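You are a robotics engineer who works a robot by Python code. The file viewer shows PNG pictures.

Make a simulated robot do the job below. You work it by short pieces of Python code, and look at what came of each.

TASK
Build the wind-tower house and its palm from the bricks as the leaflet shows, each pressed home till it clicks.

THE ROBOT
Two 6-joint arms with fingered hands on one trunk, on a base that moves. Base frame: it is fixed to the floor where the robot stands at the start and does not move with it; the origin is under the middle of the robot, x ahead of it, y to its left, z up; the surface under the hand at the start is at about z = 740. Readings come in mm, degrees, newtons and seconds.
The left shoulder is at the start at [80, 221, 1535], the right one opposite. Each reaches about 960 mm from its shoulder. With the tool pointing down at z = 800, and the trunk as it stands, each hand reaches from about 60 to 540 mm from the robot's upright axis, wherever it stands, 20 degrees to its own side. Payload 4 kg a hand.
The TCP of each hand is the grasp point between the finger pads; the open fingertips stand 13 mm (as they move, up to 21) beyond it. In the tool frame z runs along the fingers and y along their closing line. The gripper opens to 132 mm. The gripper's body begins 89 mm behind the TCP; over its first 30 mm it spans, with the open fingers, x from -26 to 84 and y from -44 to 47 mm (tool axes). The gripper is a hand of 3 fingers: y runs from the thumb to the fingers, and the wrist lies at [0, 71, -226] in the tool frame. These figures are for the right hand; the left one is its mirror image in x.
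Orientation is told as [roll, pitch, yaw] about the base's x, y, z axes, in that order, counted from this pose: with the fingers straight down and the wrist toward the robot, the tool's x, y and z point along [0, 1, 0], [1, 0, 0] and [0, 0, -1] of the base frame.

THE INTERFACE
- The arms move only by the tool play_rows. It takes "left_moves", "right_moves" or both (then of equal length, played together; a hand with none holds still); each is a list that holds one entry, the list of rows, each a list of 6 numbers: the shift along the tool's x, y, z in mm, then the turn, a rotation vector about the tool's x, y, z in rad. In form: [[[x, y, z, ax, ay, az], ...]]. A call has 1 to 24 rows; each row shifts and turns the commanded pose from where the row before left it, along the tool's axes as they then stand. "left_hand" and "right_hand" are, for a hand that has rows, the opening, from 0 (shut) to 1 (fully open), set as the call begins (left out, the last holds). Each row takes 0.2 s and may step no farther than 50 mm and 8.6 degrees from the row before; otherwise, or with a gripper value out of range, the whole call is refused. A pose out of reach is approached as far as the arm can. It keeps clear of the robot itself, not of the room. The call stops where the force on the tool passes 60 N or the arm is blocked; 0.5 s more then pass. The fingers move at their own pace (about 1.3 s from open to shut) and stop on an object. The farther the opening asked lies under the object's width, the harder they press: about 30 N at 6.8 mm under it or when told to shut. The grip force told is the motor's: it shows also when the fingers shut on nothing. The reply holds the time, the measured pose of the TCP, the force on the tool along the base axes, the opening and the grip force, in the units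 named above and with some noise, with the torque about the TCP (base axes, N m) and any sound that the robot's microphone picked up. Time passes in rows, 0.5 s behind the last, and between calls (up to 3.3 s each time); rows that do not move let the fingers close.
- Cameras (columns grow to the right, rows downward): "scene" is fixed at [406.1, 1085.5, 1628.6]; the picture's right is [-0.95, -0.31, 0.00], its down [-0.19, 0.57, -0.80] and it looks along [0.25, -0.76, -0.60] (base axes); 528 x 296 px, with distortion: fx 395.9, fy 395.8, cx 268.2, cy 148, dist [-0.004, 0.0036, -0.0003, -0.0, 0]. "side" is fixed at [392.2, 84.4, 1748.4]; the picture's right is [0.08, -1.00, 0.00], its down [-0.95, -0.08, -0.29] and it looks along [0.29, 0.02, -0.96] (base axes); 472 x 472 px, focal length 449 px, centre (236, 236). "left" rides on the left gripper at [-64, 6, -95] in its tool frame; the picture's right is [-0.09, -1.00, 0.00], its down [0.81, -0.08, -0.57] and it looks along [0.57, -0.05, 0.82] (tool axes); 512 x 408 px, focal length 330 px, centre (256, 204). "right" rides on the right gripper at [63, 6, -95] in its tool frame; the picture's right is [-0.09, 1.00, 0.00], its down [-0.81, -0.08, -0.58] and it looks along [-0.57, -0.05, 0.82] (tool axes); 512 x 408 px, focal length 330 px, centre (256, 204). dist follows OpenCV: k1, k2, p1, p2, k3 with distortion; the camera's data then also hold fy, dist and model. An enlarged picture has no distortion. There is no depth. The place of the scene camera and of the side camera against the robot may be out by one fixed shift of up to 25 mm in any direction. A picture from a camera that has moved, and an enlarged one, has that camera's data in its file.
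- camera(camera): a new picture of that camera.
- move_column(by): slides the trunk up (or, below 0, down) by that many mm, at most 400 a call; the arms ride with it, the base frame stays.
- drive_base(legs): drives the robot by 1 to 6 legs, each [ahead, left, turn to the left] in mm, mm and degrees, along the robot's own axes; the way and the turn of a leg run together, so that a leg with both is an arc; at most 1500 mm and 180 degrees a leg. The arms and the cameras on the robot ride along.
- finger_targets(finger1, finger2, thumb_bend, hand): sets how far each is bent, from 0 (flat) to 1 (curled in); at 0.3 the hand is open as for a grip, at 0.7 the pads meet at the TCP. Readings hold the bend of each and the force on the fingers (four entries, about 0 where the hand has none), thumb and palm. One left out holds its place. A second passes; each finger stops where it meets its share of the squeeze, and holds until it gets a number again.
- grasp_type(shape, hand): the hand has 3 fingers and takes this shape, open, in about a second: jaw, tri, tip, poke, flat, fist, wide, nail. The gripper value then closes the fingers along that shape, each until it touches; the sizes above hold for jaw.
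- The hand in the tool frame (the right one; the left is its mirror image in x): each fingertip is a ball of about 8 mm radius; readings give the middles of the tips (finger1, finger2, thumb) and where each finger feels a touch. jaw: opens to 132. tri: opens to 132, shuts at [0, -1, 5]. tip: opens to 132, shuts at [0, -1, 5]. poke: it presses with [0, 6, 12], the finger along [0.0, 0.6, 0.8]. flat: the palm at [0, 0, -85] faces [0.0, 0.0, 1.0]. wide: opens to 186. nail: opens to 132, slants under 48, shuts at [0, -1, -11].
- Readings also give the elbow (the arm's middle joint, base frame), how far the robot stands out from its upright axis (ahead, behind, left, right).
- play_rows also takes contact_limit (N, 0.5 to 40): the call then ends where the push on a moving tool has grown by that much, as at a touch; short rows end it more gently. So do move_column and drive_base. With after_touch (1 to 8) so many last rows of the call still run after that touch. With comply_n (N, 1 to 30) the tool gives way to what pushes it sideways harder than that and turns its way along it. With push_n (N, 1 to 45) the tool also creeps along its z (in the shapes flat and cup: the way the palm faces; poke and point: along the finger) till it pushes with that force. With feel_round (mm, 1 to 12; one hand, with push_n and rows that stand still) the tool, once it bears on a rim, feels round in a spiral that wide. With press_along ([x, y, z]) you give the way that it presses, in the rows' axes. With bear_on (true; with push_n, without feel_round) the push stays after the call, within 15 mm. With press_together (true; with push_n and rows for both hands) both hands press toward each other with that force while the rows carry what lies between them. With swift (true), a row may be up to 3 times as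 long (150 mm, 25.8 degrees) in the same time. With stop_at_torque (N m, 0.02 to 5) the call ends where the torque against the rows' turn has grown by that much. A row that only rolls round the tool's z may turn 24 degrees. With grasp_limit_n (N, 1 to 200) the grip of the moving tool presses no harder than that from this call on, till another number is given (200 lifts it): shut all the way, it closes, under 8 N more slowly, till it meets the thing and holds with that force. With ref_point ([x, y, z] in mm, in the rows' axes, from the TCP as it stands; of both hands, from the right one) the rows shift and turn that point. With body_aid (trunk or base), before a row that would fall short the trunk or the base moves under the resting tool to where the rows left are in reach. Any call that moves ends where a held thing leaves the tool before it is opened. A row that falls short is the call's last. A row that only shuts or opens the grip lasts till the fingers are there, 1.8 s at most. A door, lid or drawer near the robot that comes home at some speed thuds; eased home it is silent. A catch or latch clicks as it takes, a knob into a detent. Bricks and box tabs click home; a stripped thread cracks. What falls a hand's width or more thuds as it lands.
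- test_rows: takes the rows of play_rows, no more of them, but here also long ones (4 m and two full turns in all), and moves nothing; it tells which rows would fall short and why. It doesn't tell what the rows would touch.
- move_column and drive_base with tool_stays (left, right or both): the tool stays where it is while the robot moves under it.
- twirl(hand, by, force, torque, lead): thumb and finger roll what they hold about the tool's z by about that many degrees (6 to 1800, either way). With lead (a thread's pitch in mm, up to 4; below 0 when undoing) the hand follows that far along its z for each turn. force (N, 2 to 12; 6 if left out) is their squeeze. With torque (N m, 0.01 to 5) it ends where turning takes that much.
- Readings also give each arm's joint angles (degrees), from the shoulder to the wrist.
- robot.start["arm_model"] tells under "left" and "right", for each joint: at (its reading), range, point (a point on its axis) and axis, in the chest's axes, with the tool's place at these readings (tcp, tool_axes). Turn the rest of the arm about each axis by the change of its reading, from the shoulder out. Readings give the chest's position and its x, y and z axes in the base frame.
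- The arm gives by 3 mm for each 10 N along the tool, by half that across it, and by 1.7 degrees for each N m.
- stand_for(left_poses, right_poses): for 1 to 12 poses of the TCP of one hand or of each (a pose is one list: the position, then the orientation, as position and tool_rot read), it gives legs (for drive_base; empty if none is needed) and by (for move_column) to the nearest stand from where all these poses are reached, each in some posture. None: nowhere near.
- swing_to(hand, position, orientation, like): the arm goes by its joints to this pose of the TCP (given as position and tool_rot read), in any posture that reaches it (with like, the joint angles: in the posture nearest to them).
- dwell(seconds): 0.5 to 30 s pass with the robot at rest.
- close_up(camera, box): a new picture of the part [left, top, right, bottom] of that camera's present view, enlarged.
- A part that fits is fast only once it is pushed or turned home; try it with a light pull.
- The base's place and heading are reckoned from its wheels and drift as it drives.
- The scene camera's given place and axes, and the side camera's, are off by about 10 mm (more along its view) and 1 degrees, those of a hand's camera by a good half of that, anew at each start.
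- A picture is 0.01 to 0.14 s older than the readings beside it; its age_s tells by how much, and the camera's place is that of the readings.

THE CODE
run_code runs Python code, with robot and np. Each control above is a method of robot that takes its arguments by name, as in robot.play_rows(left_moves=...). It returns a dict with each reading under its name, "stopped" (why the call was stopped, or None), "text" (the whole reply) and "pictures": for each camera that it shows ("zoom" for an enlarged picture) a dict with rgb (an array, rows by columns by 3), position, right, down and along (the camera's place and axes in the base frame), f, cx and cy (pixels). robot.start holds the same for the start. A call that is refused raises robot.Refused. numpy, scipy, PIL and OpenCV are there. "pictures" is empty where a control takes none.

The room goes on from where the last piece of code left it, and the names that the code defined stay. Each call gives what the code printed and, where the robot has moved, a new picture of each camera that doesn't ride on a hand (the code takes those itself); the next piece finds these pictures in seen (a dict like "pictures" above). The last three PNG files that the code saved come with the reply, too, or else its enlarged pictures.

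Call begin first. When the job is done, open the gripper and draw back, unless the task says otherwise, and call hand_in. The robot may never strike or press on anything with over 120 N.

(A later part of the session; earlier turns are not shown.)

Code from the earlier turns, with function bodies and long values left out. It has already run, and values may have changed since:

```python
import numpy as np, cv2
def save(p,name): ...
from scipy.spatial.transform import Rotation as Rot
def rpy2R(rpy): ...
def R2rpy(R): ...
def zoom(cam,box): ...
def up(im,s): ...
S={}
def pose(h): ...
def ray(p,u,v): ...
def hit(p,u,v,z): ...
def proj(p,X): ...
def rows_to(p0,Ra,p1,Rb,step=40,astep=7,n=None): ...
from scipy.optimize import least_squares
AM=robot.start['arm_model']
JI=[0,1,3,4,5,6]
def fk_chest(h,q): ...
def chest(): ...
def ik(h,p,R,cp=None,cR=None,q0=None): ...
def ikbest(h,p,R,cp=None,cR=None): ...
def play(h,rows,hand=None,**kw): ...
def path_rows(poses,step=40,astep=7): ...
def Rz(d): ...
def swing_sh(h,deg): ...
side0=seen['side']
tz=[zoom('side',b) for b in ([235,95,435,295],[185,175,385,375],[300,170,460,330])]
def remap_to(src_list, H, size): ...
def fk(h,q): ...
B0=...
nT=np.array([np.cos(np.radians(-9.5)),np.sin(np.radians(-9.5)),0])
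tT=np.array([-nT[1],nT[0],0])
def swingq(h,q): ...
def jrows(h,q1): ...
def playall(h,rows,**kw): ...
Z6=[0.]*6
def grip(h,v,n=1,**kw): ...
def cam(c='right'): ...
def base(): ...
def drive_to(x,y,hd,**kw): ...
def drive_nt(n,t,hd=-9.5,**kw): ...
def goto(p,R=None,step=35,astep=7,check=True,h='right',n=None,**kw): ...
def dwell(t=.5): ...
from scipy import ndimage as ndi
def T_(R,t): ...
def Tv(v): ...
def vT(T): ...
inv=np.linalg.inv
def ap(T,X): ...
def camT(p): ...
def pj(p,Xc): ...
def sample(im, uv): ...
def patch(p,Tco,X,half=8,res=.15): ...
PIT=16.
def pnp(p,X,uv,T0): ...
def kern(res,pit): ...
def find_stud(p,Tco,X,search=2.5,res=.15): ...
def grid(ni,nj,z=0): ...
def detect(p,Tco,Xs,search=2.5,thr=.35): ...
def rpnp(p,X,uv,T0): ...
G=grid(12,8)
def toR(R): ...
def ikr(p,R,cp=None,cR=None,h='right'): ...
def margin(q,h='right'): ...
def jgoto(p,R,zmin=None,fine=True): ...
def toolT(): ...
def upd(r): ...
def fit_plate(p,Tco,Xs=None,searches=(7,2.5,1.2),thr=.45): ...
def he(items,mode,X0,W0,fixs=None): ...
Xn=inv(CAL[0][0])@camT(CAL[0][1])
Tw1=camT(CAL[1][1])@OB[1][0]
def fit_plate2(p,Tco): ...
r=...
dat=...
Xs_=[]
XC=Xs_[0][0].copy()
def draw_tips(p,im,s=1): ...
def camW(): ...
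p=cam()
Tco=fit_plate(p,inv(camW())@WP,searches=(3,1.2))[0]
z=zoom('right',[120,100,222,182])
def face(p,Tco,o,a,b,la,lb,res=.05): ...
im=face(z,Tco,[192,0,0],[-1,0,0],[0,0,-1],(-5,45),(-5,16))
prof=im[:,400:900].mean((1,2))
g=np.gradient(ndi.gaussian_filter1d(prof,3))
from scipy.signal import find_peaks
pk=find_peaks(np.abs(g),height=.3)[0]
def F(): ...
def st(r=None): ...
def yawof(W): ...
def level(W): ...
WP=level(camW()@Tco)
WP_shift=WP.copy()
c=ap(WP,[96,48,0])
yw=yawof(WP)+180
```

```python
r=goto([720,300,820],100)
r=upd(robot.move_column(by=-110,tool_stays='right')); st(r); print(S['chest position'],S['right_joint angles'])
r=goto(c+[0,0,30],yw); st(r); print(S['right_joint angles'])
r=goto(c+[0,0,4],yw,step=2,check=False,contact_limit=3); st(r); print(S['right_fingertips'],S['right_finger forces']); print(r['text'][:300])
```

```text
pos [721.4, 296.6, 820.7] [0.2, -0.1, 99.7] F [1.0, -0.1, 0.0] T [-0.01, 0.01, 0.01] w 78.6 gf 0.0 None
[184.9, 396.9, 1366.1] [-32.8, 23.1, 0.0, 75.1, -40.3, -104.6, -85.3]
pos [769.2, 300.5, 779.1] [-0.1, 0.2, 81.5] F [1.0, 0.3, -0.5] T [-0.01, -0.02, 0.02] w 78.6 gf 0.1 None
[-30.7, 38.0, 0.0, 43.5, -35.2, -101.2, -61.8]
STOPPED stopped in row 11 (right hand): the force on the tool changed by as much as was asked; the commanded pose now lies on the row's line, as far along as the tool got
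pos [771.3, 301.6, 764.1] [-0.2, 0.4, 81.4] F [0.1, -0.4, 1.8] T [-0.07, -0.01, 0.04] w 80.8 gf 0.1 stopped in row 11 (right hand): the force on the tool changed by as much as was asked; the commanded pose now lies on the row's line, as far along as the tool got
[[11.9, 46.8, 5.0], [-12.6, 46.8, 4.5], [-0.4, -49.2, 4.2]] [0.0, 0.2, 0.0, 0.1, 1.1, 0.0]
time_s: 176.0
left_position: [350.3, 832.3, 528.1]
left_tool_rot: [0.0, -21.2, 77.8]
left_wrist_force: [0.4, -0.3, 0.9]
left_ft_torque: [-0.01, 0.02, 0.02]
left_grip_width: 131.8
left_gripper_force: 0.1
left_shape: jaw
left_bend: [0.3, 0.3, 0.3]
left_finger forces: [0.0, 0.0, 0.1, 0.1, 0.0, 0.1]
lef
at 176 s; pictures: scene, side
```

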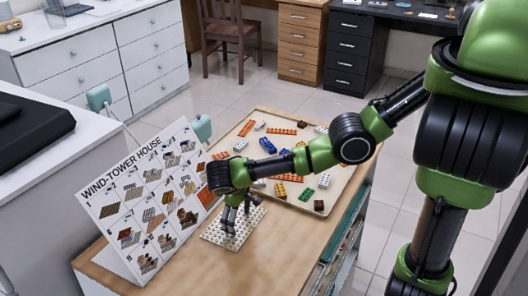

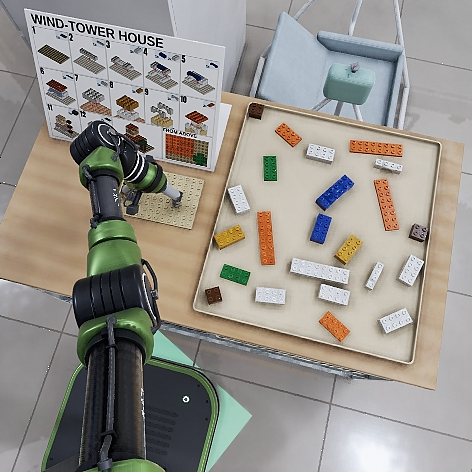

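```python
r=play('right',[Z6]*3+[[47/14,0,0,0,0,0]]*14,push_n=4); st(r); print(S['right_finger forces'])
r=goto(pose('right')[0]+[0,0,50],step=15); dwell()
p=cam(); o=fit_plate2(p,inv(camW())@WP@T_(np.eye(3),[0,-47,0])); W=camW()@o[0]; print(len(o[1]),W[:3,3].round(1),yawof(W),(inv(WP_shift)@W)[:3,3].round(1))
WP=level(W); save(up(p['rgb'],2),'a.png')
```

```text
pos [724.8, 308.1, 762.5] [-0.2, -0.1, 81.5] F [2.5, -0.1, 4.2] T [0.05, -0.07, -0.03] w 77.3 gf 0.0 None
[0.4, 4.3, 0.0, 0.0, 4.4, 0.0]
79 [696.1 410.4 751. ] -100.15725720864212 [ -1.4 -42.5   0.9]
at 182 s; pictures: scene, side, a.png
```

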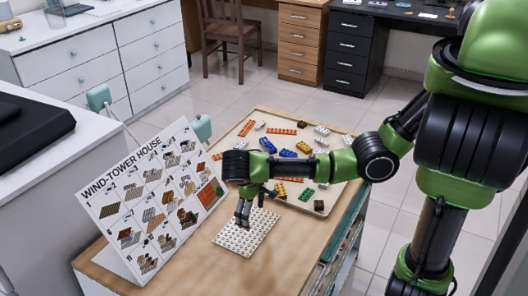

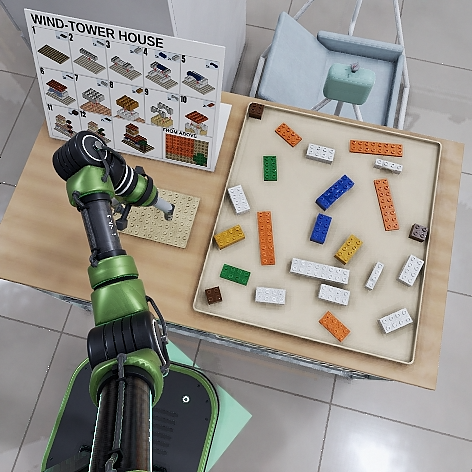

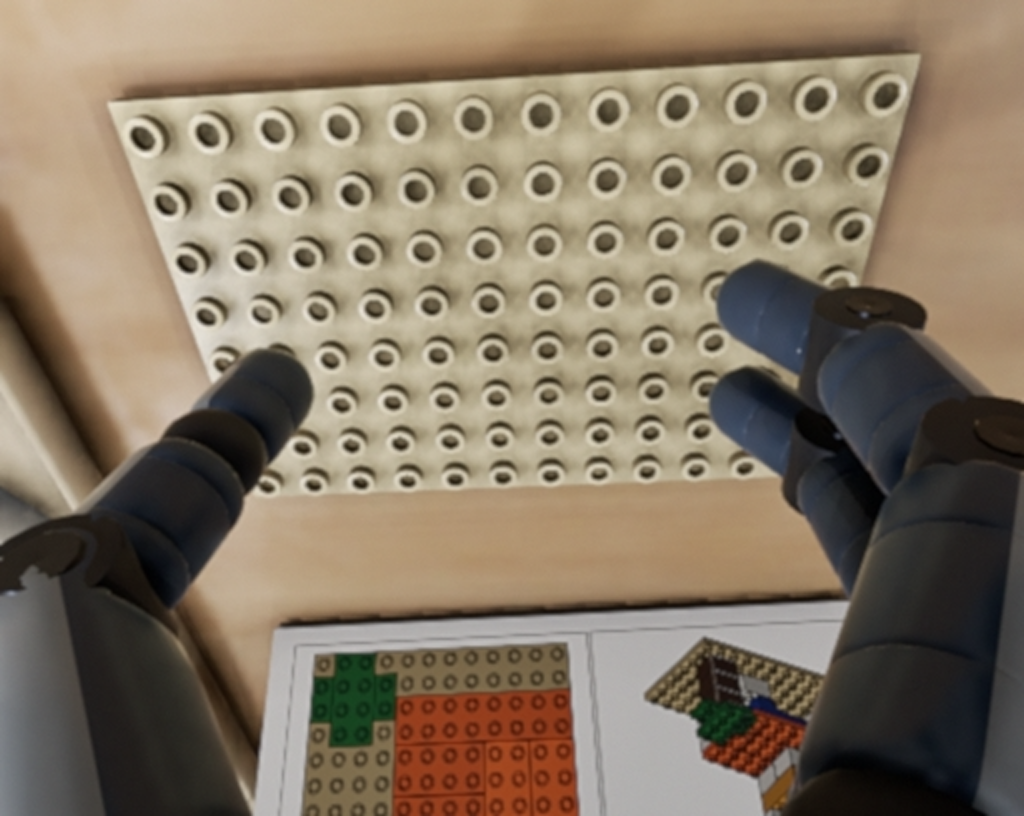

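```python
def score_map(p,Tco,c,half,res=.3):
    n,kc,ks=kern(res,PIT); m=int(half/res)
    g=np.arange(-n-m,n+m+1)*res; gx,gy=np.meshgrid(g,g)
    Xc=ap(Tco,np.stack([c[0]+gx,c[1]+gy,c[2]+0*gx],-1)); Xc[...,2]=np.maximum(Xc[...,2],5)
    uv=pj(p,Xc)
    if 'lg' not in p: p['lg']=np.sqrt(p['rgb'].astype(np.float32)+10)*16
    im=cv2.GaussianBlur(sample(p['lg'],uv),(0,0),.7)
    dx=cv2.Sobel(im,cv2.CV_32F,1,0)/8; dy=cv2.Sobel(im,cv2.CV_32F,0,1)/8
    a=(dx*dx-dy*dy).sum(-1); b=(2*dx*dy).sum(-1); mag=(dx*dx+dy*dy).sum(-1)
    nr=np.sqrt(mag*(mag+30))+1e-6
    sc=cv2.matchTemplate((a/nr).astype(np.float32),kc,cv2.TM_CCORR)+cv2.matchTemplate((b/nr).astype(np.float32),ks,cv2.TM_CCORR)
    return np.maximum(sc,0)**2,m
def cgrid(nl,nw): return grid(nl,nw)-[8*nl,8*nw,0]
def locate(p,Tcw,c,nl,nw,rad=12,angs=np.arange(0,180,1.5),res=.3):
    # brick frame: origin centre of stud tops, x along length
    sc,m=score_map(p,Tcw,c,rad+8*nl+4,res); sc=cv2.GaussianBlur(cv2.dilate(sc,np.ones((3,3))),(0,0),1.5)
    k=int(rad/res); best=(-1,)
    for a in angs:
        P=np.round((cgrid(nl,nw)@Rz(a).T)/res).astype(int); acc=0
        for x,y,_ in P: acc=acc+sc[m+y-k:m+y+k+1,m+x-k:m+x+k+1]
        iy,ix=np.unravel_index(acc.argmax(),acc.shape)
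        if acc[iy,ix]>best[0]: best=(acc[iy,ix],a,(ix-k)*res,(iy-k)*res)
    return T_(Rz(best[1]),np.array(c)+[best[2],best[3],0]),best[0]/(nl*nw)
# side camera correction from the plate as it lay at the start
sz=zoom('side',[100,170,210,280]); Ts=camT(sz)
Wc,s_=locate(sz,inv(Ts),ap(WP,[96,64,0])+[-5,5,0],12,8,rad=20,angs=np.arange(76,88,.5)); print(Wc[:3,3],yawof(Wc),s_,ap(WP,[96,64,0]),yawof(WP)+180)
```

```text
[735.02645726 292.52194345 750.95981165] 80.0 0.3072026 [742.12645726 304.62194345 750.95981165] 79.84274279135788
at 182 s; pictures: 231_zoom.png
```

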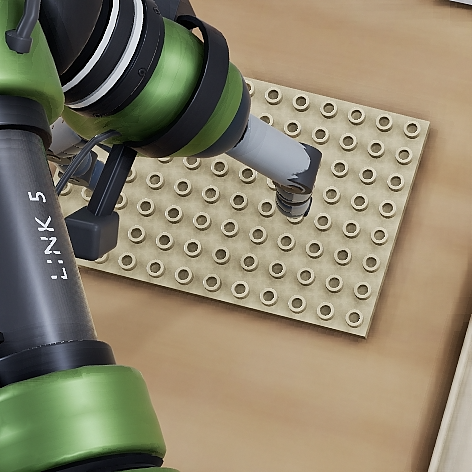

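```python
BR={}
for k in B0:
    nl,nw,hh=4,2,19.2
    if k.startswith('brown'): nl=2
    if k.startswith(('or','gr')): hh=6.4
    if k.startswith('or8') or k=='w8': nl=8
    if k=='barch': nl=6
    if k.startswith('arch'): nw=1
    BR[k]=dict(nl=nl,nw=nw,h=hh)
SH=4.3; ZT=742.
for k,(u,v) in B0.items():
    b=BR[k]; c=hit(side0,u,v,ZT+b['h']+SH)
    def edge(p):
        q=proj(p,c); return min(q[0],q[1],472-q[0],472-q[1])/p['f']
    p=max(tz,key=edge)
    b['Ws'],s_=locate(p,inv(camT(p)),c,b['nl'],b['nw'],rad=10,angs=np.arange(0,180,1.5) if b['nl']>2 else np.arange(0,90,1.5))
    print(k,b['Ws'][:3,3].round(1),round(yawof(b['Ws']),1),round(float(s_),2))
def box_pts(b,top=-SH): 
    a,c=8*b['nl'],8*b['nw']; return np.array([[-a,-c,top],[a,-c,top],[a,c,top],[-a,c,top]])
im=up(side0['rgb'],3)
for k,b in BR.items():
    q=proj(side0,ap(b['Ws'],box_pts(b)))*3; cv2.polylines(im,[q.astype(np.int32)],True,(255,0,255),1); cv2.putText(im,k,tuple(q.max(0).astype(int)-[20,-8]),0,.45,(0,0,0),1)
save(im[270:1120,550:1350],'a.png')
```

```text
brownA [1031.    84.4  765.5] 81.0 0.48
or4A [973.3   0.5 752.7] 49.5 0.5
w1 [923.3 -79.7 765.5] 79.5 0.45
or8A [ 953.2 -218.2  752.7] 88.5 0.51
archA [ 902.9 -244.9  765.5] 78.0 0.48
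grA [877.8  40.6 752.7] 4.5 0.59
barch [ 823.2 -117.2  765.5] 136.5 0.53
or8B [ 806.1 -241.4  752.7] 12.0 0.44
w2 [785.5 109.9 765.5] 25.5 0.43
brownB [ 737.  -311.2  765.5] 72.0 0.39
blue [729.7 -86.4 765.5] 165.0 0.54
or8C [699.5  39.5 752.7] 7.5 0.48
yelA [692.2 123.8 765.5] 120.0 0.55
yelB [ 684.8 -150.6  765.5] 144.0 0.54
w8 [627.3 -85.3 765.5] 82.5 0.4
archB [ 627.1 -209.   765.5] 156.0 0.47
w3 [ 646.2 -290.4  765.5] 153.0 0.46
grB [606.4 103.8 752.7] 76.5 0.5
brownC [553.8 147.2 765.5] 18.0 0.46
w4 [562.9  21.9 765.5] 88.5 0.42
w5 [ 576.3 -118.7  765.5] 79.5 0.44
or4B [ 508.6 -123.5  752.7] 51.0 0.56
w6 [ 530.3 -253.2  765.5] 117.0 0.47
at 182 s; pictures: a.png
```

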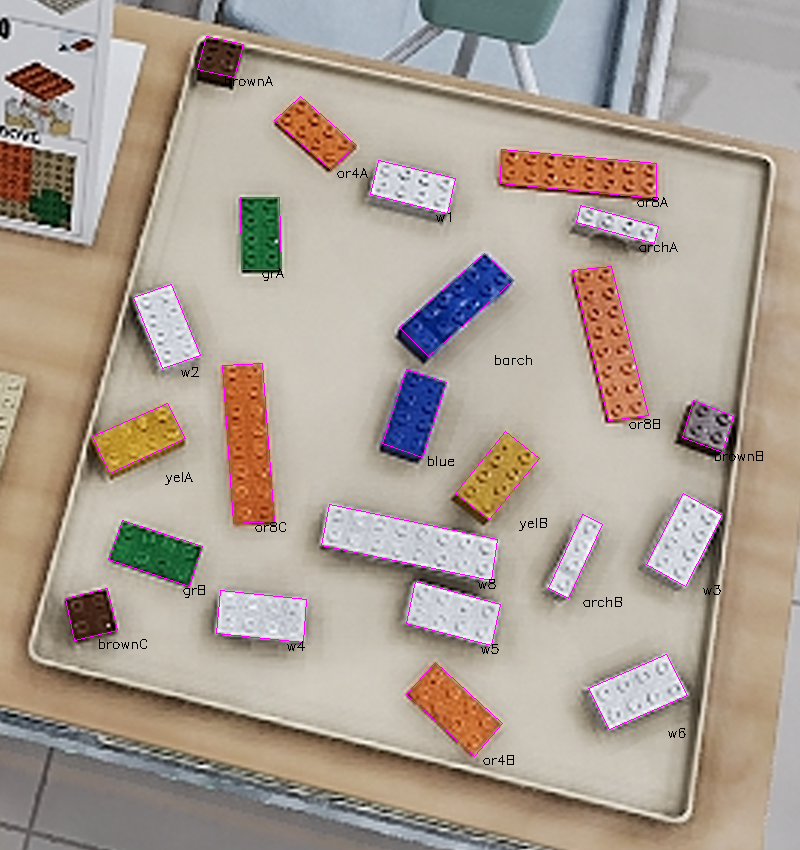

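```python
def rotm(a,t):
    c,s=np.cos(t),np.sin(t); x,y,z=a; K=np.array([[0,-z,y],[z,0,-x],[-y,x,0]]); return np.eye(3)+s*K+(1-c)*K@K
# zero-configuration model of the right arm
def zero_model(h):
    m=AM[h]; R=np.eye(3); t=np.zeros(3); ax=[]; pt=[]
    for i in JI:
        a=np.array(m['axis'][i]); a=a/np.linalg.norm(a); c=np.array(m['point'][i]); ax.append(R@a); pt.append(R@c+t)
        Ri=rotm(a,np.radians(-m['at'][i])); t=t+R@(c-Ri@c); R=R@Ri
    Rt=R@np.array(m['tool_axes']).T; u,_,vt=np.linalg.svd(Rt)
    return np.array(ax),np.array(pt),R@np.array(m['tcp'])+t,u@vt
ZA,ZP,ZT0,ZR=zero_model('right'); print(ZA.round(3),ZP.round(1),ZT0.round(1),ZR.round(3))
WR=ZR.T@(ZP[4]-ZT0); print(WR)
def ikfast(p,R,cp,hd):
    C=rotm([0,0,1],np.radians(hd)); pc=C.T@(p-cp); Rc=C.T@R
    w=pc+Rc@WR-ZP[1]; r=np.hypot(w[0],w[1]); az=np.arctan2(w[1],w[0])
    u=(ZP[2]-ZP[1])[[0,2]]; f=(ZP[4]-ZP[2])[[0,2]]; lu,lf=np.hypot(*u),np.hypot(*f); d=np.hypot(r,w[2])
    c=(d*d-lu*lu-lf*lf)/(2*lu*lf)
    if abs(c)>1: return None
    g=np.arccos(c); au=np.arctan2(u[1],u[0]); af=np.arctan2(f[1],f[0])
    q4=g-(af-au); q2=np.arctan2(w[2],r)-np.arctan2(lf*np.sin(g),lu+lf*np.cos(g))-au; q1=-az
    R3=rotm([0,0,-1],q1)@rotm([0,-1,0],q2+q4); M=R3.T@Rc@ZR.T
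    # M = Rz(s4*q5) Ry(-q6) Rz(s6*q7)
    b=np.arccos(np.clip(M[2,2],-1,1)); a=np.arctan2(M[1,2],M[0,2]); c_=np.arctan2(M[2,1],-M[2,0])
    return np.degrees([q1,q2,0,q4,a*np.sign(ZA[3][2]),-b,c_*np.sign(ZA[5][2])])
print(ikfast(*pose('right'),chest()[0],base()[2]).round(1),S['right_joint angles'])
```

```text
[[ 0.004  0.    -1.   ]
 [-0.    -1.    -0.   ]
 [-0.    -1.    -0.   ]
 [ 0.004  0.    -1.   ]
 [-0.    -1.    -0.   ]
 [ 0.004  0.    -1.   ]] [[  73.6 -221.1  104. ]
 [  74.  -221.1    0.4]
 [ 113.5 -221.  -374.5]
 [  75.9 -221.  -484. ]
 [  76.8 -221.  -716.6]
 [  77.1 -221.  -786.7]] [ 168.5 -221.  -934.6] [[ 0.     0.764  0.646]
 [ 1.    -0.     0.   ]
 [ 0.     0.646 -0.764]]
[   0.01427265   70.75468546 -225.57957387]
[ -32.3   28.3    0.    64.7  -36.7 -111.7  -67.7] [-32.8, 28.0, 0.0, 65.8, -36.5, -112.5, -67.6]
at 182 s; pictures: none, as the robot has not moved
```

```python
def qmargin(q):
    if q is None: return -99
    m=[(q[3]-20)*.6,(140-q[3]),q[5]+113,(-22-q[5]),(168-abs(q[6]))*.7,q[0]+55,95-q[0],q[1]+12,95-q[1],100-abs(q[4])]
    return min(m)
def stand_margin(poses,P,hd,zc):
    cp=np.array([P[0],P[1],zc])+Rz(hd)@[2,1,0]
    return min(qmargin(ikfast(p,R,cp,hd)) for p,R in poses)
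NMAX=120.
def plan(poses,hds=None,want=12,show=True,trange=(-250,560)):
    poses=[(np.array(p,float),toR(R)) for p,R in poses]
    b=base(); zc0=S['chest position'][2]; n0=b[:2]@nT[:2]; t0=b[:2]@tT[:2]
    out=[]
    for hd in (hds or [b[2]]):
        for n in sorted(set([n0,NMAX,NMAX-60,NMAX-120])):
            if n>NMAX+6: continue
            for t in [t0]+list(np.arange(trange[0],trange[1],40)):
                P=n*nT+t*tT
                for zc in [zc0]+list(np.arange(1180,1581,50)):
                    m=stand_margin(poses,P,hd,zc)
                    mv=np.hypot(n-n0,t-t0)
                    out.append((min(m,want)-(1.5 if mv>1 else 0)-mv/300-abs(zc-zc0)/200-(.3 if zc!=zc0 else 0),m,n,t,hd,zc))
    out.sort(reverse=True)
    if show: print('plan margin %.1f n %.0f t %.0f hd %.1f zc %.0f'%out[0][1:],'| now n %.0f t %.0f zc %.0f'%(n0,t0,zc0))
    return out[0][1:]
SOFF=np.array([8.,8.,0])
def bw(k):
    b=BR[k]
    if 'W' in b: return b['W']
    W=b['Ws'].copy(); W[:3,3]+=SOFF; return W
W=bw('w8'); c=W[:3,3]
for yw in (-7.5,172.5):
    plan([(c+[0,0,-4],yw),(c+[0,0,70],yw)])
```

```text
plan margin -5.9 n 120 t 350 hd -10.1 zc 1480 | now n 116 t 419 zc 1366
plan margin 13.0 n 116 t 419 hd -10.1 zc 1430 | now n 116 t 419 zc 1366
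at 182 s; pictures: none, as the robot has not moved
```

```python
def go_stand(pl):
    m,n,t,hd,zc=pl; b=base(); P=n*nT+t*tT
    if np.hypot(*(P[:2]-b[:2]))>8 or abs(hd-b[2])>1.5: drive_to(P[0],P[1],hd)
    dz=zc-S['chest position'][2]
    if abs(dz)>8: r=upd(robot.move_column(by=float(dz))); 
def ikr(p,R,cp=None,cR=None,h='right'):
    R=toR(R); q0=ikfast(np.array(p,float),R,chest()[0] if cp is None else cp,base()[2])
    if q0 is None: return None,99
    return ik(h,p,R,cp,cR,q0)
def zoom_on(Xc,pad=6,minw=86):
    # enlarged picture round camera-frame points
    p0=dict(f=330.1,cx=256.,cy=204.); uv=pj(p0,Xc); lo=uv.min(0)-pad; hi=uv.max(0)+pad
    w=min(512,max(minw,hi[0]-lo[0],(hi[1]-lo[1])*512/408)); h=w*408/512; c=(lo+hi)/2
    l=np.clip(c[0]-w/2,0,512-w); t=np.clip(c[1]-h/2,0,408-h)
    if w>470: return cam()
    return zoom('right',[l,t,l+w,t+h])
def fit_obj(ps,Xs,Tco,searches=(2.5,1.0),thr=.42,prior=None,skip=None):
    # 6-DOF fit of stud tops over several pictures of the same camera pose
    Tp=Tco.copy(); 
    for s in searches:
        obs=[]
        for p in ps:
            k,uv,sc=detect(p,Tco,Xs,s,thr)
            if skip is not None and len(k): m=~skip(ap(Tco,Xs[k])); k,uv,sc=k[m],uv[m],sc[m]
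            if len(k): obs.append((p,k,uv,sc))
        if sum(len(o[1]) for o in obs)<2: return None
        def f(v):
            T=Tp@Tv(v); o=[((pj(p,ap(T,Xs[k]))-uv)*(330/p['f'])**.7).ravel()/.06 for p,k,uv,sc in obs]
            return np.concatenate(o+[v/(np.array([30,30,30,.3,.3,.5]) if prior is None else prior)])
        so=least_squares(f,vT(inv(Tp)@Tco),x_scale=[1,1,1,.01,.01,.01],loss='soft_l1',f_scale=1.5); Tco=Tp@Tv(so.x)
    e=so.fun[:-6].reshape(-1,2)*.06
    return dict(T=Tco,obs=obs,n=len(set(np.concatenate([o[1] for o in obs]))),rms=float(np.sqrt((e**2).mean())),e=e)
def draw_box(im,p,Tco,b,s=1,col=(255,0,255)):
    t=pj(p,ap(Tco,box_pts(b)))*s; bo=pj(p,ap(Tco,box_pts(b,-SH-b['h'])))*s
    cv2.polylines(im,[(t*16).astype(np.int32),(bo*16).astype(np.int32)],True,col,1,cv2.LINE_AA,4)
    for a,c in zip(t,bo): cv2.line(im,tuple((a*16).astype(int)),tuple((c*16).astype(int)),col,1,cv2.LINE_AA,4)
def draw_obs(im,p,fit,s=1,col=(255,0,0)):
    for pp,k,uv,sc in fit['obs']:
        u=(uv-[pp['cx'],pp['cy']])*p['f']/pp['f']+[p['cx'],p['cy']]
        for x in u*s: cv2.circle(im,tuple((x*16).astype(int)),40,col,-1,cv2.LINE_AA,4)
def eul(W): return Rot.from_matrix(W[:3,:3]).as_euler('xyz',degrees=True).round(2)
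def see_brick(k,rad=14,dang=8,name='a.png',free=False):
    b=BR[k]; W=bw(k); Tcw=inv(camW()); Xs=cgrid(b['nl'],b['nw'])
    bp=box_pts(b)*[1+rad/(8*b['nl']),1+rad/(8*b['nw']),1]
    p=zoom_on(ap(Tcw@W,bp))
    W,s_=locate(p,Tcw,W[:3,3],b['nl'],b['nw'],rad=rad,angs=yawof(W)+np.arange(-dang,dang+.1,1))
    ft=fit_obj([p],Xs,Tcw@W,prior=None if free else np.array([30,30,5,.002,.002,.5]))
    W=camW()@ft['T']; b['W']=level(W)
    print(k,'seen',W[:3,3].round(1),eul(W),'n',ft['n'],'rms %.3f'%ft['rms'],'score %.2f'%s_)
    im=up(p['rgb'],1.6); draw_box(im,p,ft['T'],b,1.6); draw_obs(im,p,ft,1.6); draw_tips(p,im,1.6)
    if name: save(im,name)
    return b['W']
r=goto(pose('right')[0]+[-30,0,10],100)
upd(robot.grasp_type(shape='wide',hand='right')); grip('right',.78)
pl=plan([(c+[0,0,-4],82.5),(c+[0,0,70],82.5)]); go_stand(pl)
r=jgoto(c+[0,0,70],82.5); dwell(); st(r)
W=see_brick('w8',free=True)
```

```text
plan margin 20.7 n 116 t 419 hd -10.1 zc 1366 | now n 116 t 419 zc 1366
pos [634.2, -77.5, 835.8] [0.2, -0.2, 82.2] F [-0.3, -0.2, -0.1] T [0.0, -0.02, 0.01] w 145.1 gf 0.1 None
w8 seen [627.8 -86.6 765.5] [ 0.   0.  81.5] n 16 rms 0.740 score 0.54
at 192 s; pictures: scene, side, a.png
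```

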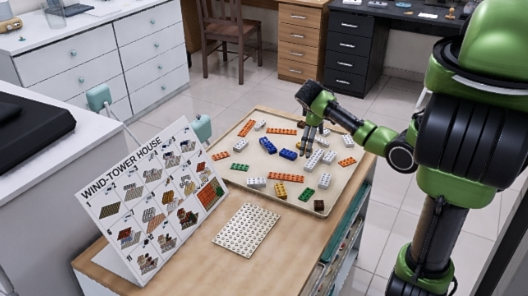

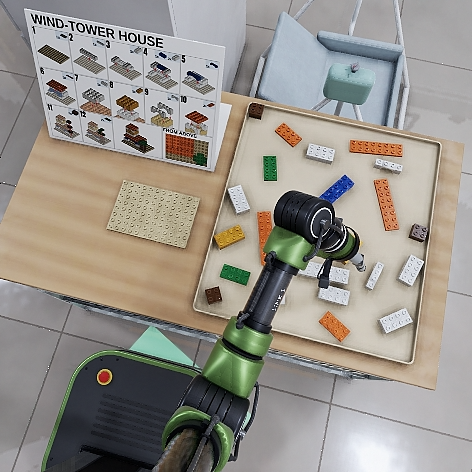

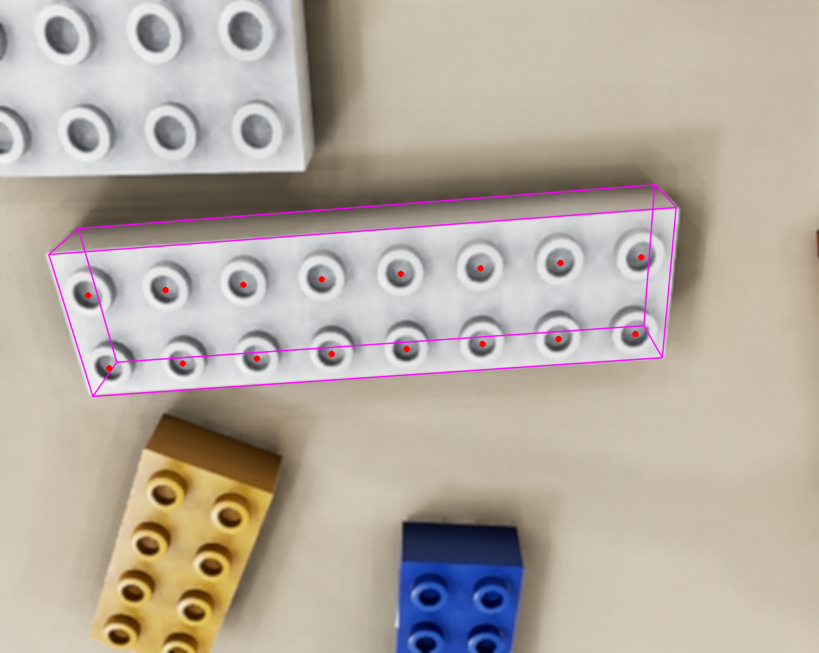

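```python
def gn(f,v,steps,nrob,it=8,c=2.):
    v=np.array(v,float)
    for _ in range(it):
        r=f(v); J=np.stack([(f(v+np.eye(len(v))[i]*steps[i])-r)/steps[i] for i in range(len(v))],1)
        w=np.ones(len(r)); d=np.repeat(np.linalg.norm(r[:nrob].reshape(-1,2),axis=1),2)
        sc=max(c,2*np.median(d)); w[:nrob]=1/(1+(d/sc)**2)
        dv=-np.linalg.solve(J.T@(J*w[:,None]),J.T@(w*r)); v+=dv
        if np.abs(dv/steps).max()<.2: break
    return v,f(v),np.linalg.inv(J.T@(J*w[:,None]))
def fit_obj(ps,Xs,Tco,searches=(2.5,1.0),thr=.42,prior=None,skip=None):
    Tp=Tco.copy(); v=np.zeros(6); pr=np.array([30,30,30,.3,.3,.5]) if prior is None else np.array(prior)
    for s in searches:
        obs=[]
        for p in ps:
            k,uv,sc=detect(p,Tco,Xs,s,thr)
            if skip is not None and len(k): m=~skip(ap(Tco,Xs[k])); k,uv,sc=k[m],uv[m],sc[m]
            if len(k): obs.append((p,k,uv,sc))
        if sum(len(o[1]) for o in obs)<2: return None
        def f(v):
            T=Tp@Tv(v); o=[((pj(p,ap(T,Xs[k]))-uv)*(330/p['f'])**.7).ravel()/.06 for p,k,uv,sc in obs]
            return np.concatenate(o+[v/pr])
        v,r,C=gn(f,v,np.array([.01,.01,.01,1e-4,1e-4,1e-4]),2*sum(len(o[1]) for o in obs),it=12); Tco=Tp@Tv(v)
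    e=r[:-6].reshape(-1,2)*.06; sd=np.sqrt(np.diag(C)); sd[3:]=np.degrees(sd[3:])
    return dict(T=Tco,obs=obs,n=len(set(np.concatenate([o[1] for o in obs]))),rms=float(np.sqrt(np.median((e**2).sum(1)))),e=e,sd=sd)
W=see_brick('w8',free=True)
```

```text
w8 seen [627.  -86.3 767.7] [ 0.15 -0.   81.27] n 16 rms 0.026 score 0.55
at 192 s; pictures: a.png
```

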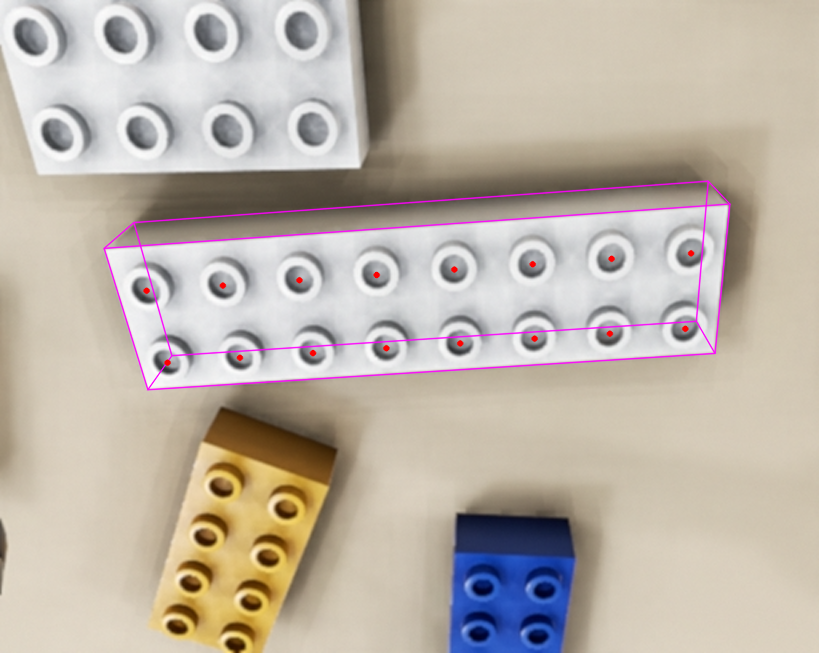

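```python
ZT=744.2; SOFF=np.array([0.,-1,0])
for k,b in BR.items():
    o=side0['position']; X=b['Ws'][:3,3]; zt=ZT+b['h']+SH; b['Ws'][:3,3]=o+(X-o)*(zt-o[2])/(X[2]-o[2])
def near(y,ref): return ref+((y-ref+90)%180-90)
W=bw('w8'); yw=near(yawof(W),82)
r=goto(W[:3,3]+[0,0,22],yw,step=15); dwell(); st(r)
W=see_brick('w8',rad=4,dang=2); yw=near(yawof(W),82)
print('brick in tool',(inv(toolT())@W)[:3,3].round(1))
r=goto(W[:3,3]+[0,0,-4.6],yw,step=4,contact_limit=4); st(r)
W=see_brick('w8',rad=4,dang=2,name='b.png'); print('brick in tool',(inv(toolT())@W)[:3,3].round(1),S['right_fingertips'])
save(up(cam()['rgb'],2),'c.png')
```

```text
pos [628.0, -86.1, 790.2] [0.1, 0.2, 81.3] F [-0.1, 0.7, 0.6] T [0.01, -0.03, -0.01] w 145.1 gf 0.1 None
w8 seen [627.6 -86.3 768.2] [-0.14  0.02 81.34] n 16 rms 0.048 score 0.58
brick in tool [ 0.4 -0.1 22. ]
pos [628.5, -85.7, 763.6] [-0.2, -0.1, 81.3] F [0.5, -0.6, -1.0] T [0.01, 0.03, -0.01] w 145.1 gf 0.0 None
w8 seen [628.3 -85.9 768. ] [-0.14 -0.04 81.29] n 16 rms 0.073 score 0.59
brick in tool [ 0.1 -0.2 -4.4] [[12.0, 80.3, 2.1], [-12.1, 81.3, 2.7], [0.1, -80.4, 0.1]]
at 196 s; pictures: scene, side, a.png, b.png, c.png
```

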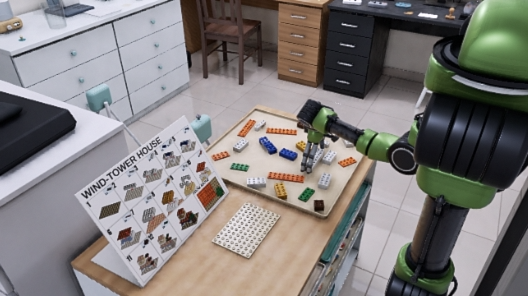

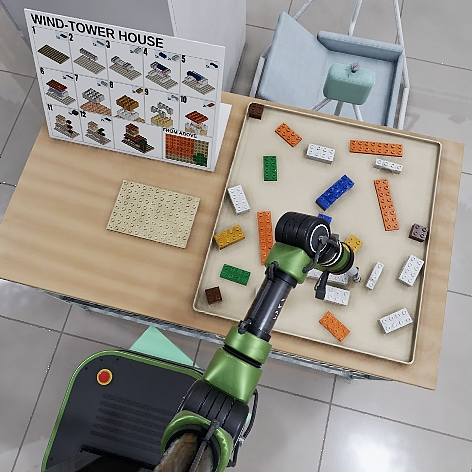

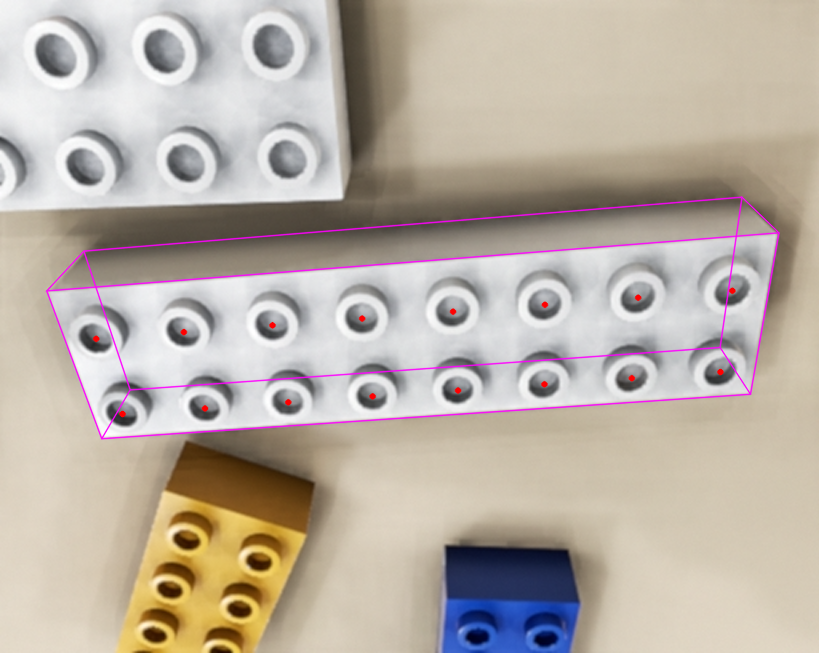

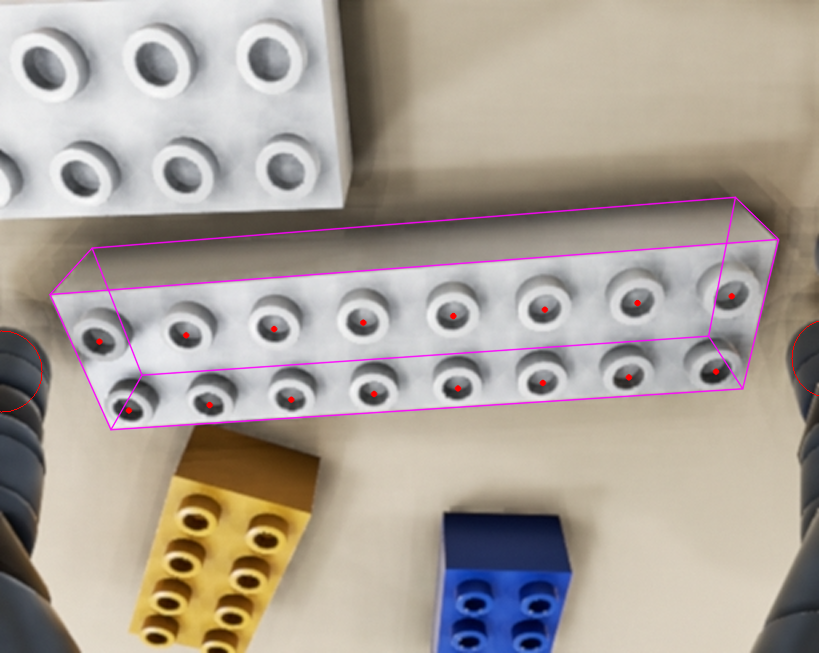

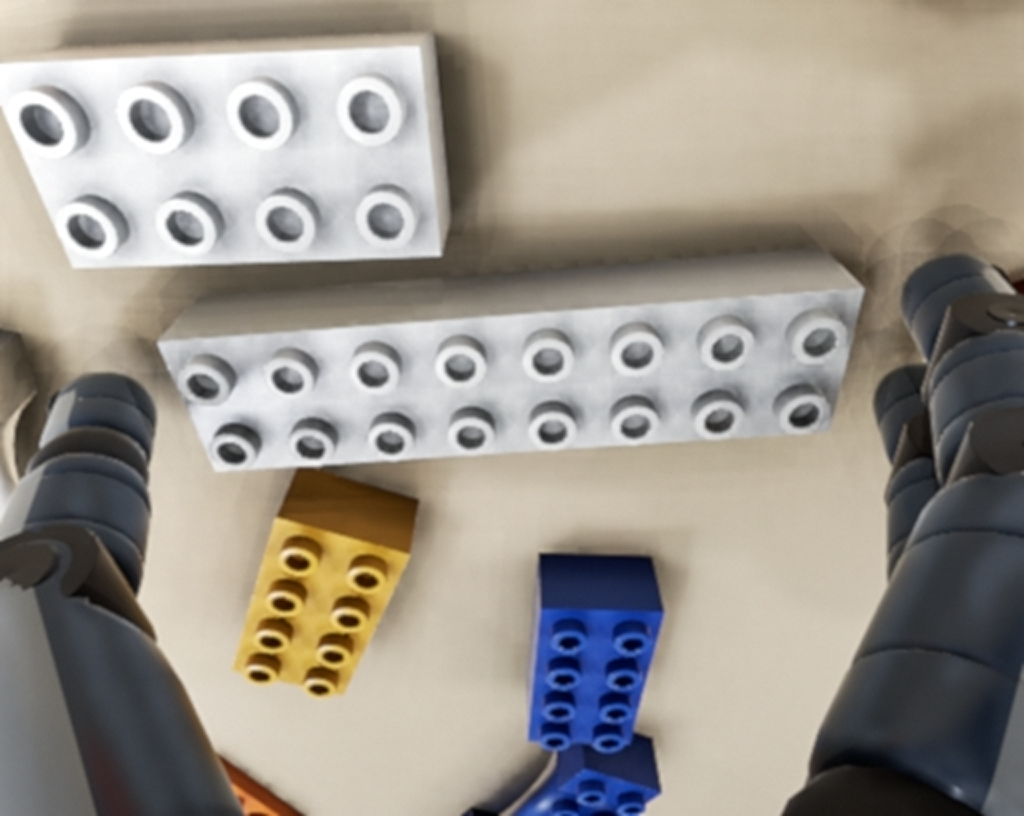

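```python
HELD={}
def see_held(k,name='a.png',searches=(2.5,1.0),verbose=True):
    b=BR[k]; Xs=cgrid(b['nl'],b['nw']); Tco=inv(XC)@HELD['Ttb']
    p=zoom_on(ap(Tco,np.vstack([box_pts(b),box_pts(b,-SH-b['h'])])),pad=12)
    ft=fit_obj([p],Xs,Tco,searches=searches,prior=[5,5,5,.05,.05,.1])
    HELD['Ttb']=XC@ft['T']; HELD['k']=k
    W=toolT()@HELD['Ttb']
    if verbose: print(k,'held: in tool',HELD['Ttb'][:3,3].round(2),'world',W[:3,3].round(1),eul(W),'n',ft['n'],'rms %.3f'%ft['rms'],'sd',ft['sd'].round(2))
    if name:
        im=up(p['rgb'],1.6); draw_box(im,p,ft['T'],b,1.6); draw_obs(im,p,ft,1.6); draw_tips(p,im,1.6); save(im,name)
    return ft
HELD['Ttb']=inv(toolT())@bw('w8')
r=grip('right',.71); st(r)
r=grip('right',.63,3); st(r); print(S['right_fingertips'],S['right_finger forces'])
see_held('w8')
r=goto(pose('right')[0]+[0,0,35],step=7); st(r); print(S['right_fingertips'],S['right_finger forces'])
see_held('w8','b.png');
```

```text
pos [628.5, -85.7, 763.6] [-0.2, -0.1, 81.3] F [-0.4, 0.8, 0.4] T [0.03, 0.02, 0.01] w 131.5 gf 0.1 None
pos [628.5, -85.7, 764.1] [-0.2, 0.0, 81.3] F [-0.5, -0.5, 2.3] T [-0.04, -0.02, 0.04] w 118.9 gf 9.1 None
[[12.2, 68.1, 4.5], [-12.0, 68.7, 6.1], [0.2, -67.1, 3.6]] [0.0, 0.0, 0.1, 0.1, 0.1, 0.0]
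w8 held: in tool [ 0.23  1.21 -3.86] world [628.4 -84.5 768. ] [-0.14 -0.04 81.56] n 16 rms 0.055 sd [0.01 0.01 0.02 0.07 0.03 0.02]
pos [629.9, -85.5, 798.3] [-0.2, -0.1, 81.3] F [-0.6, 0.6, -0.8] T [-0.01, -0.01, 0.02] w 115.3 gf 2.6 None
[[11.7, 67.2, 4.2], [-12.2, 66.5, 5.1], [0.2, -67.1, 3.6]] [2.6, 2.6, 0.0, 0.0, 5.2, 0.1]
w8 held: in tool [ 0.36  0.54 -3.18] world [629.6 -84.9 801.5] [-1.26 -0.44 81.72] n 16 rms 0.086 sd [0.01 0.01 0.02 0.07 0.03 0.02]
at 200 s; pictures: scene, side, a.png, b.png
```

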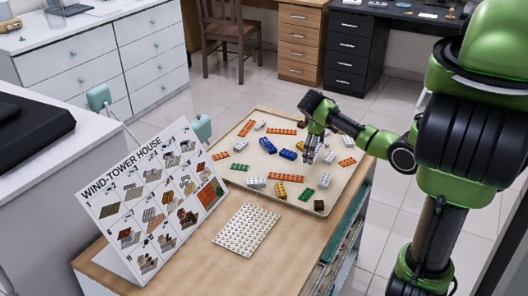

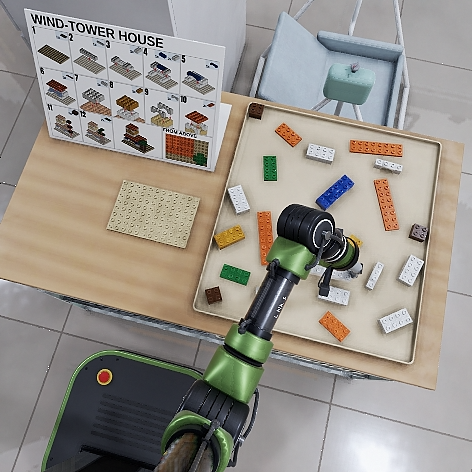

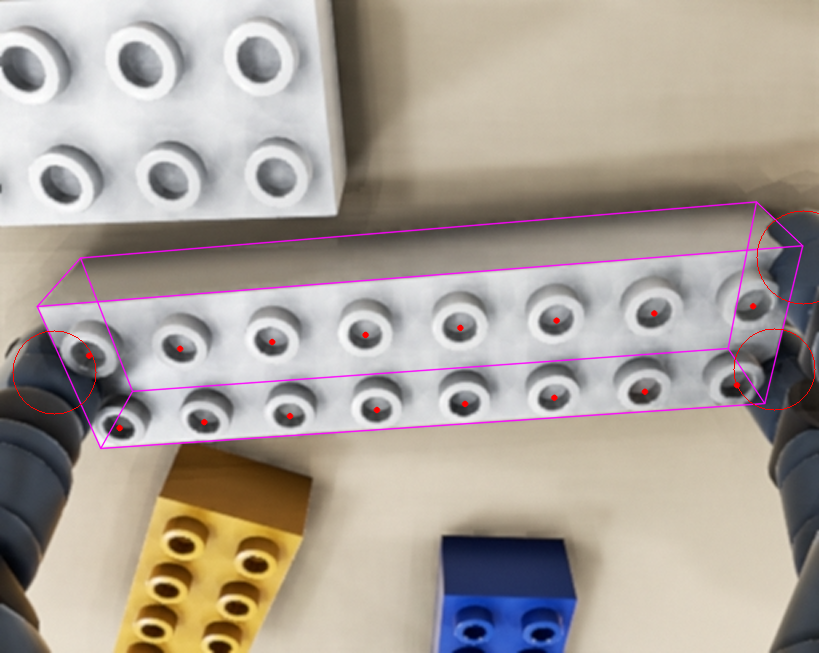

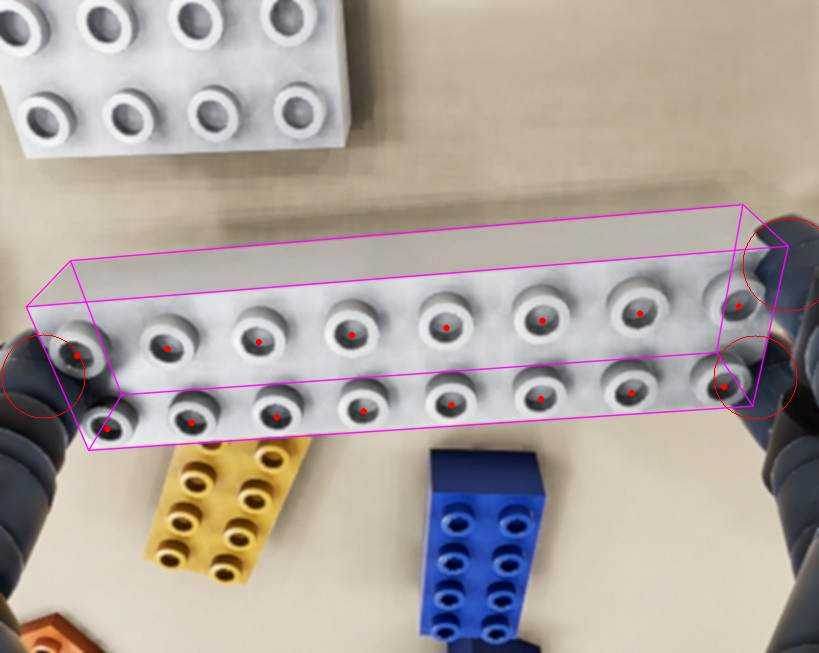

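```python
r=goto(pose('right')[0]+[0,0,-30],step=7); st(r)
print(r['text'])
for v in (.6,.57):
    r=grip('right',v,4); st(r); print(S['right_fingertips'],S['right_finger forces'],S['right_bend'])
    see_held('w8');
```

```text
pos [629.1, -86.0, 768.3] [-0.2, -0.1, 81.3] F [-0.5, -0.8, -0.6] T [0.01, -0.02, 0.02] w 117.1 gf 2.2 None
time_s: 201.6
left_position: [350.0, 831.8, 528.6]
left_tool_rot: [0.0, -21.2, 77.8]
left_wrist_force: [0.0, -0.2, -0.7]
left_ft_torque: [-0.01, 0.01, 0.02]
left_grip_width: 131.8
left_gripper_force: 0.0
left_shape: jaw
left_bend: [0.3, 0.3, 0.3]
left_finger forces: [0.0, 0.0, 0.0, 0.1, 0.0, 0.0]
left_fingertips: [[-11.8, 73.5, 5.3], [12.0, 73.8, 5.1], [-0.2, -75.5, 3.6]]
left_joint angles: [88.4, -11.4, 0.0, 66.9, 0.0, -74.4, -0.4]
left_elbow: [292.6, 559.3, 992.1]
right_position: [629.1, -86.0, 768.3]
right_tool_rot: [-0.2, -0.1, 81.3]
right_wrist_force: [-0.5, -0.8, -0.6]
right_ft_torque: [0.01, -0.02, 0.02]
right_grip_width: 117.1
right_gripper_force: 2.2
right_shape: wide
right_bend: [0.34, 0.34, 0.35]
right_finger forces: [1.6, 1.5, 0.1, 0.0, 3.1, 0.0]
right_fingertips: [[11.7, 67.2, 4.2], [-12.3, 67.8, 5.2], [-0.6, -67.5, 3.8]]
right_touch: [[11.1, 63.9, 3.0], [-11.4, 64.3, 3.4], [-0.3, -62.1, 2.4]]
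right_joint angles: [13.0, 10.9, 0.0, 83.9, -38.6, -84.3, -104.1]
right_elbow: [319.3, 121.3, 1004.5]
right joints allow a turn about the tool's z of: [50.0, -60.0]
trunk travel left (down, up): [-618.0, 222.0]
robot x, y, heading: [183.8, 394.4, -10.1]
stands out: [570.0, 290.0, 542.0, 471.0]
chest position: [184.0, 394.7, 1365.8]
chest axes: [[0.9842, -0.1772, -0.0014], [0.1772, 0.9842, 0.0], [0.0014, -0.0003, 1.0]]
pos [628.9, -85.9, 768.2] [-0.2, -0.1, 81.3] F [0.1, -0.2, -0.4] T [0.0, 0.02, 0.01] w 114.9 gf 13.6 None
[[11.7, 67.2, 4.2], [-11.7, 66.8, 5.1], [0.6, -66.4, 4.0]] [7.5, 7.5, 0.0, 0.1, 15.0, 0.0] [0.34, 0.34, 0.36]
w8 held: in tool [ 0.34  0.92 -3.04] world [628.7 -84.9 771.2] [-1.   -0.37 81.69] n 16 rms 0.054 sd [0.01 0.01 0.02 0.07 0.03 0.02]
pos [628.9, -85.9, 768.2] [-0.2, -0.1, 81.3] F [0.9, -0.6, -0.2] T [0.01, 0.0, -0.01] w 113.7 gf 30.1 None
[[12.4, 66.1, 5.1], [-11.7, 66.8, 5.1], [0.0, -64.7, 3.9]] [15.6, 16.4, 0.0, 0.0, 32.0, 0.0] [0.35, 0.35, 0.37]
w8 held: in tool [ 0.36  1.24 -3.09] world [628.7 -84.6 771.3] [-1.08 -0.32 81.66] n 16 rms 0.069 sd [0.01 0.01 0.02 0.07 0.03 0.02]
at 204 s; pictures: scene, side, a.png
```

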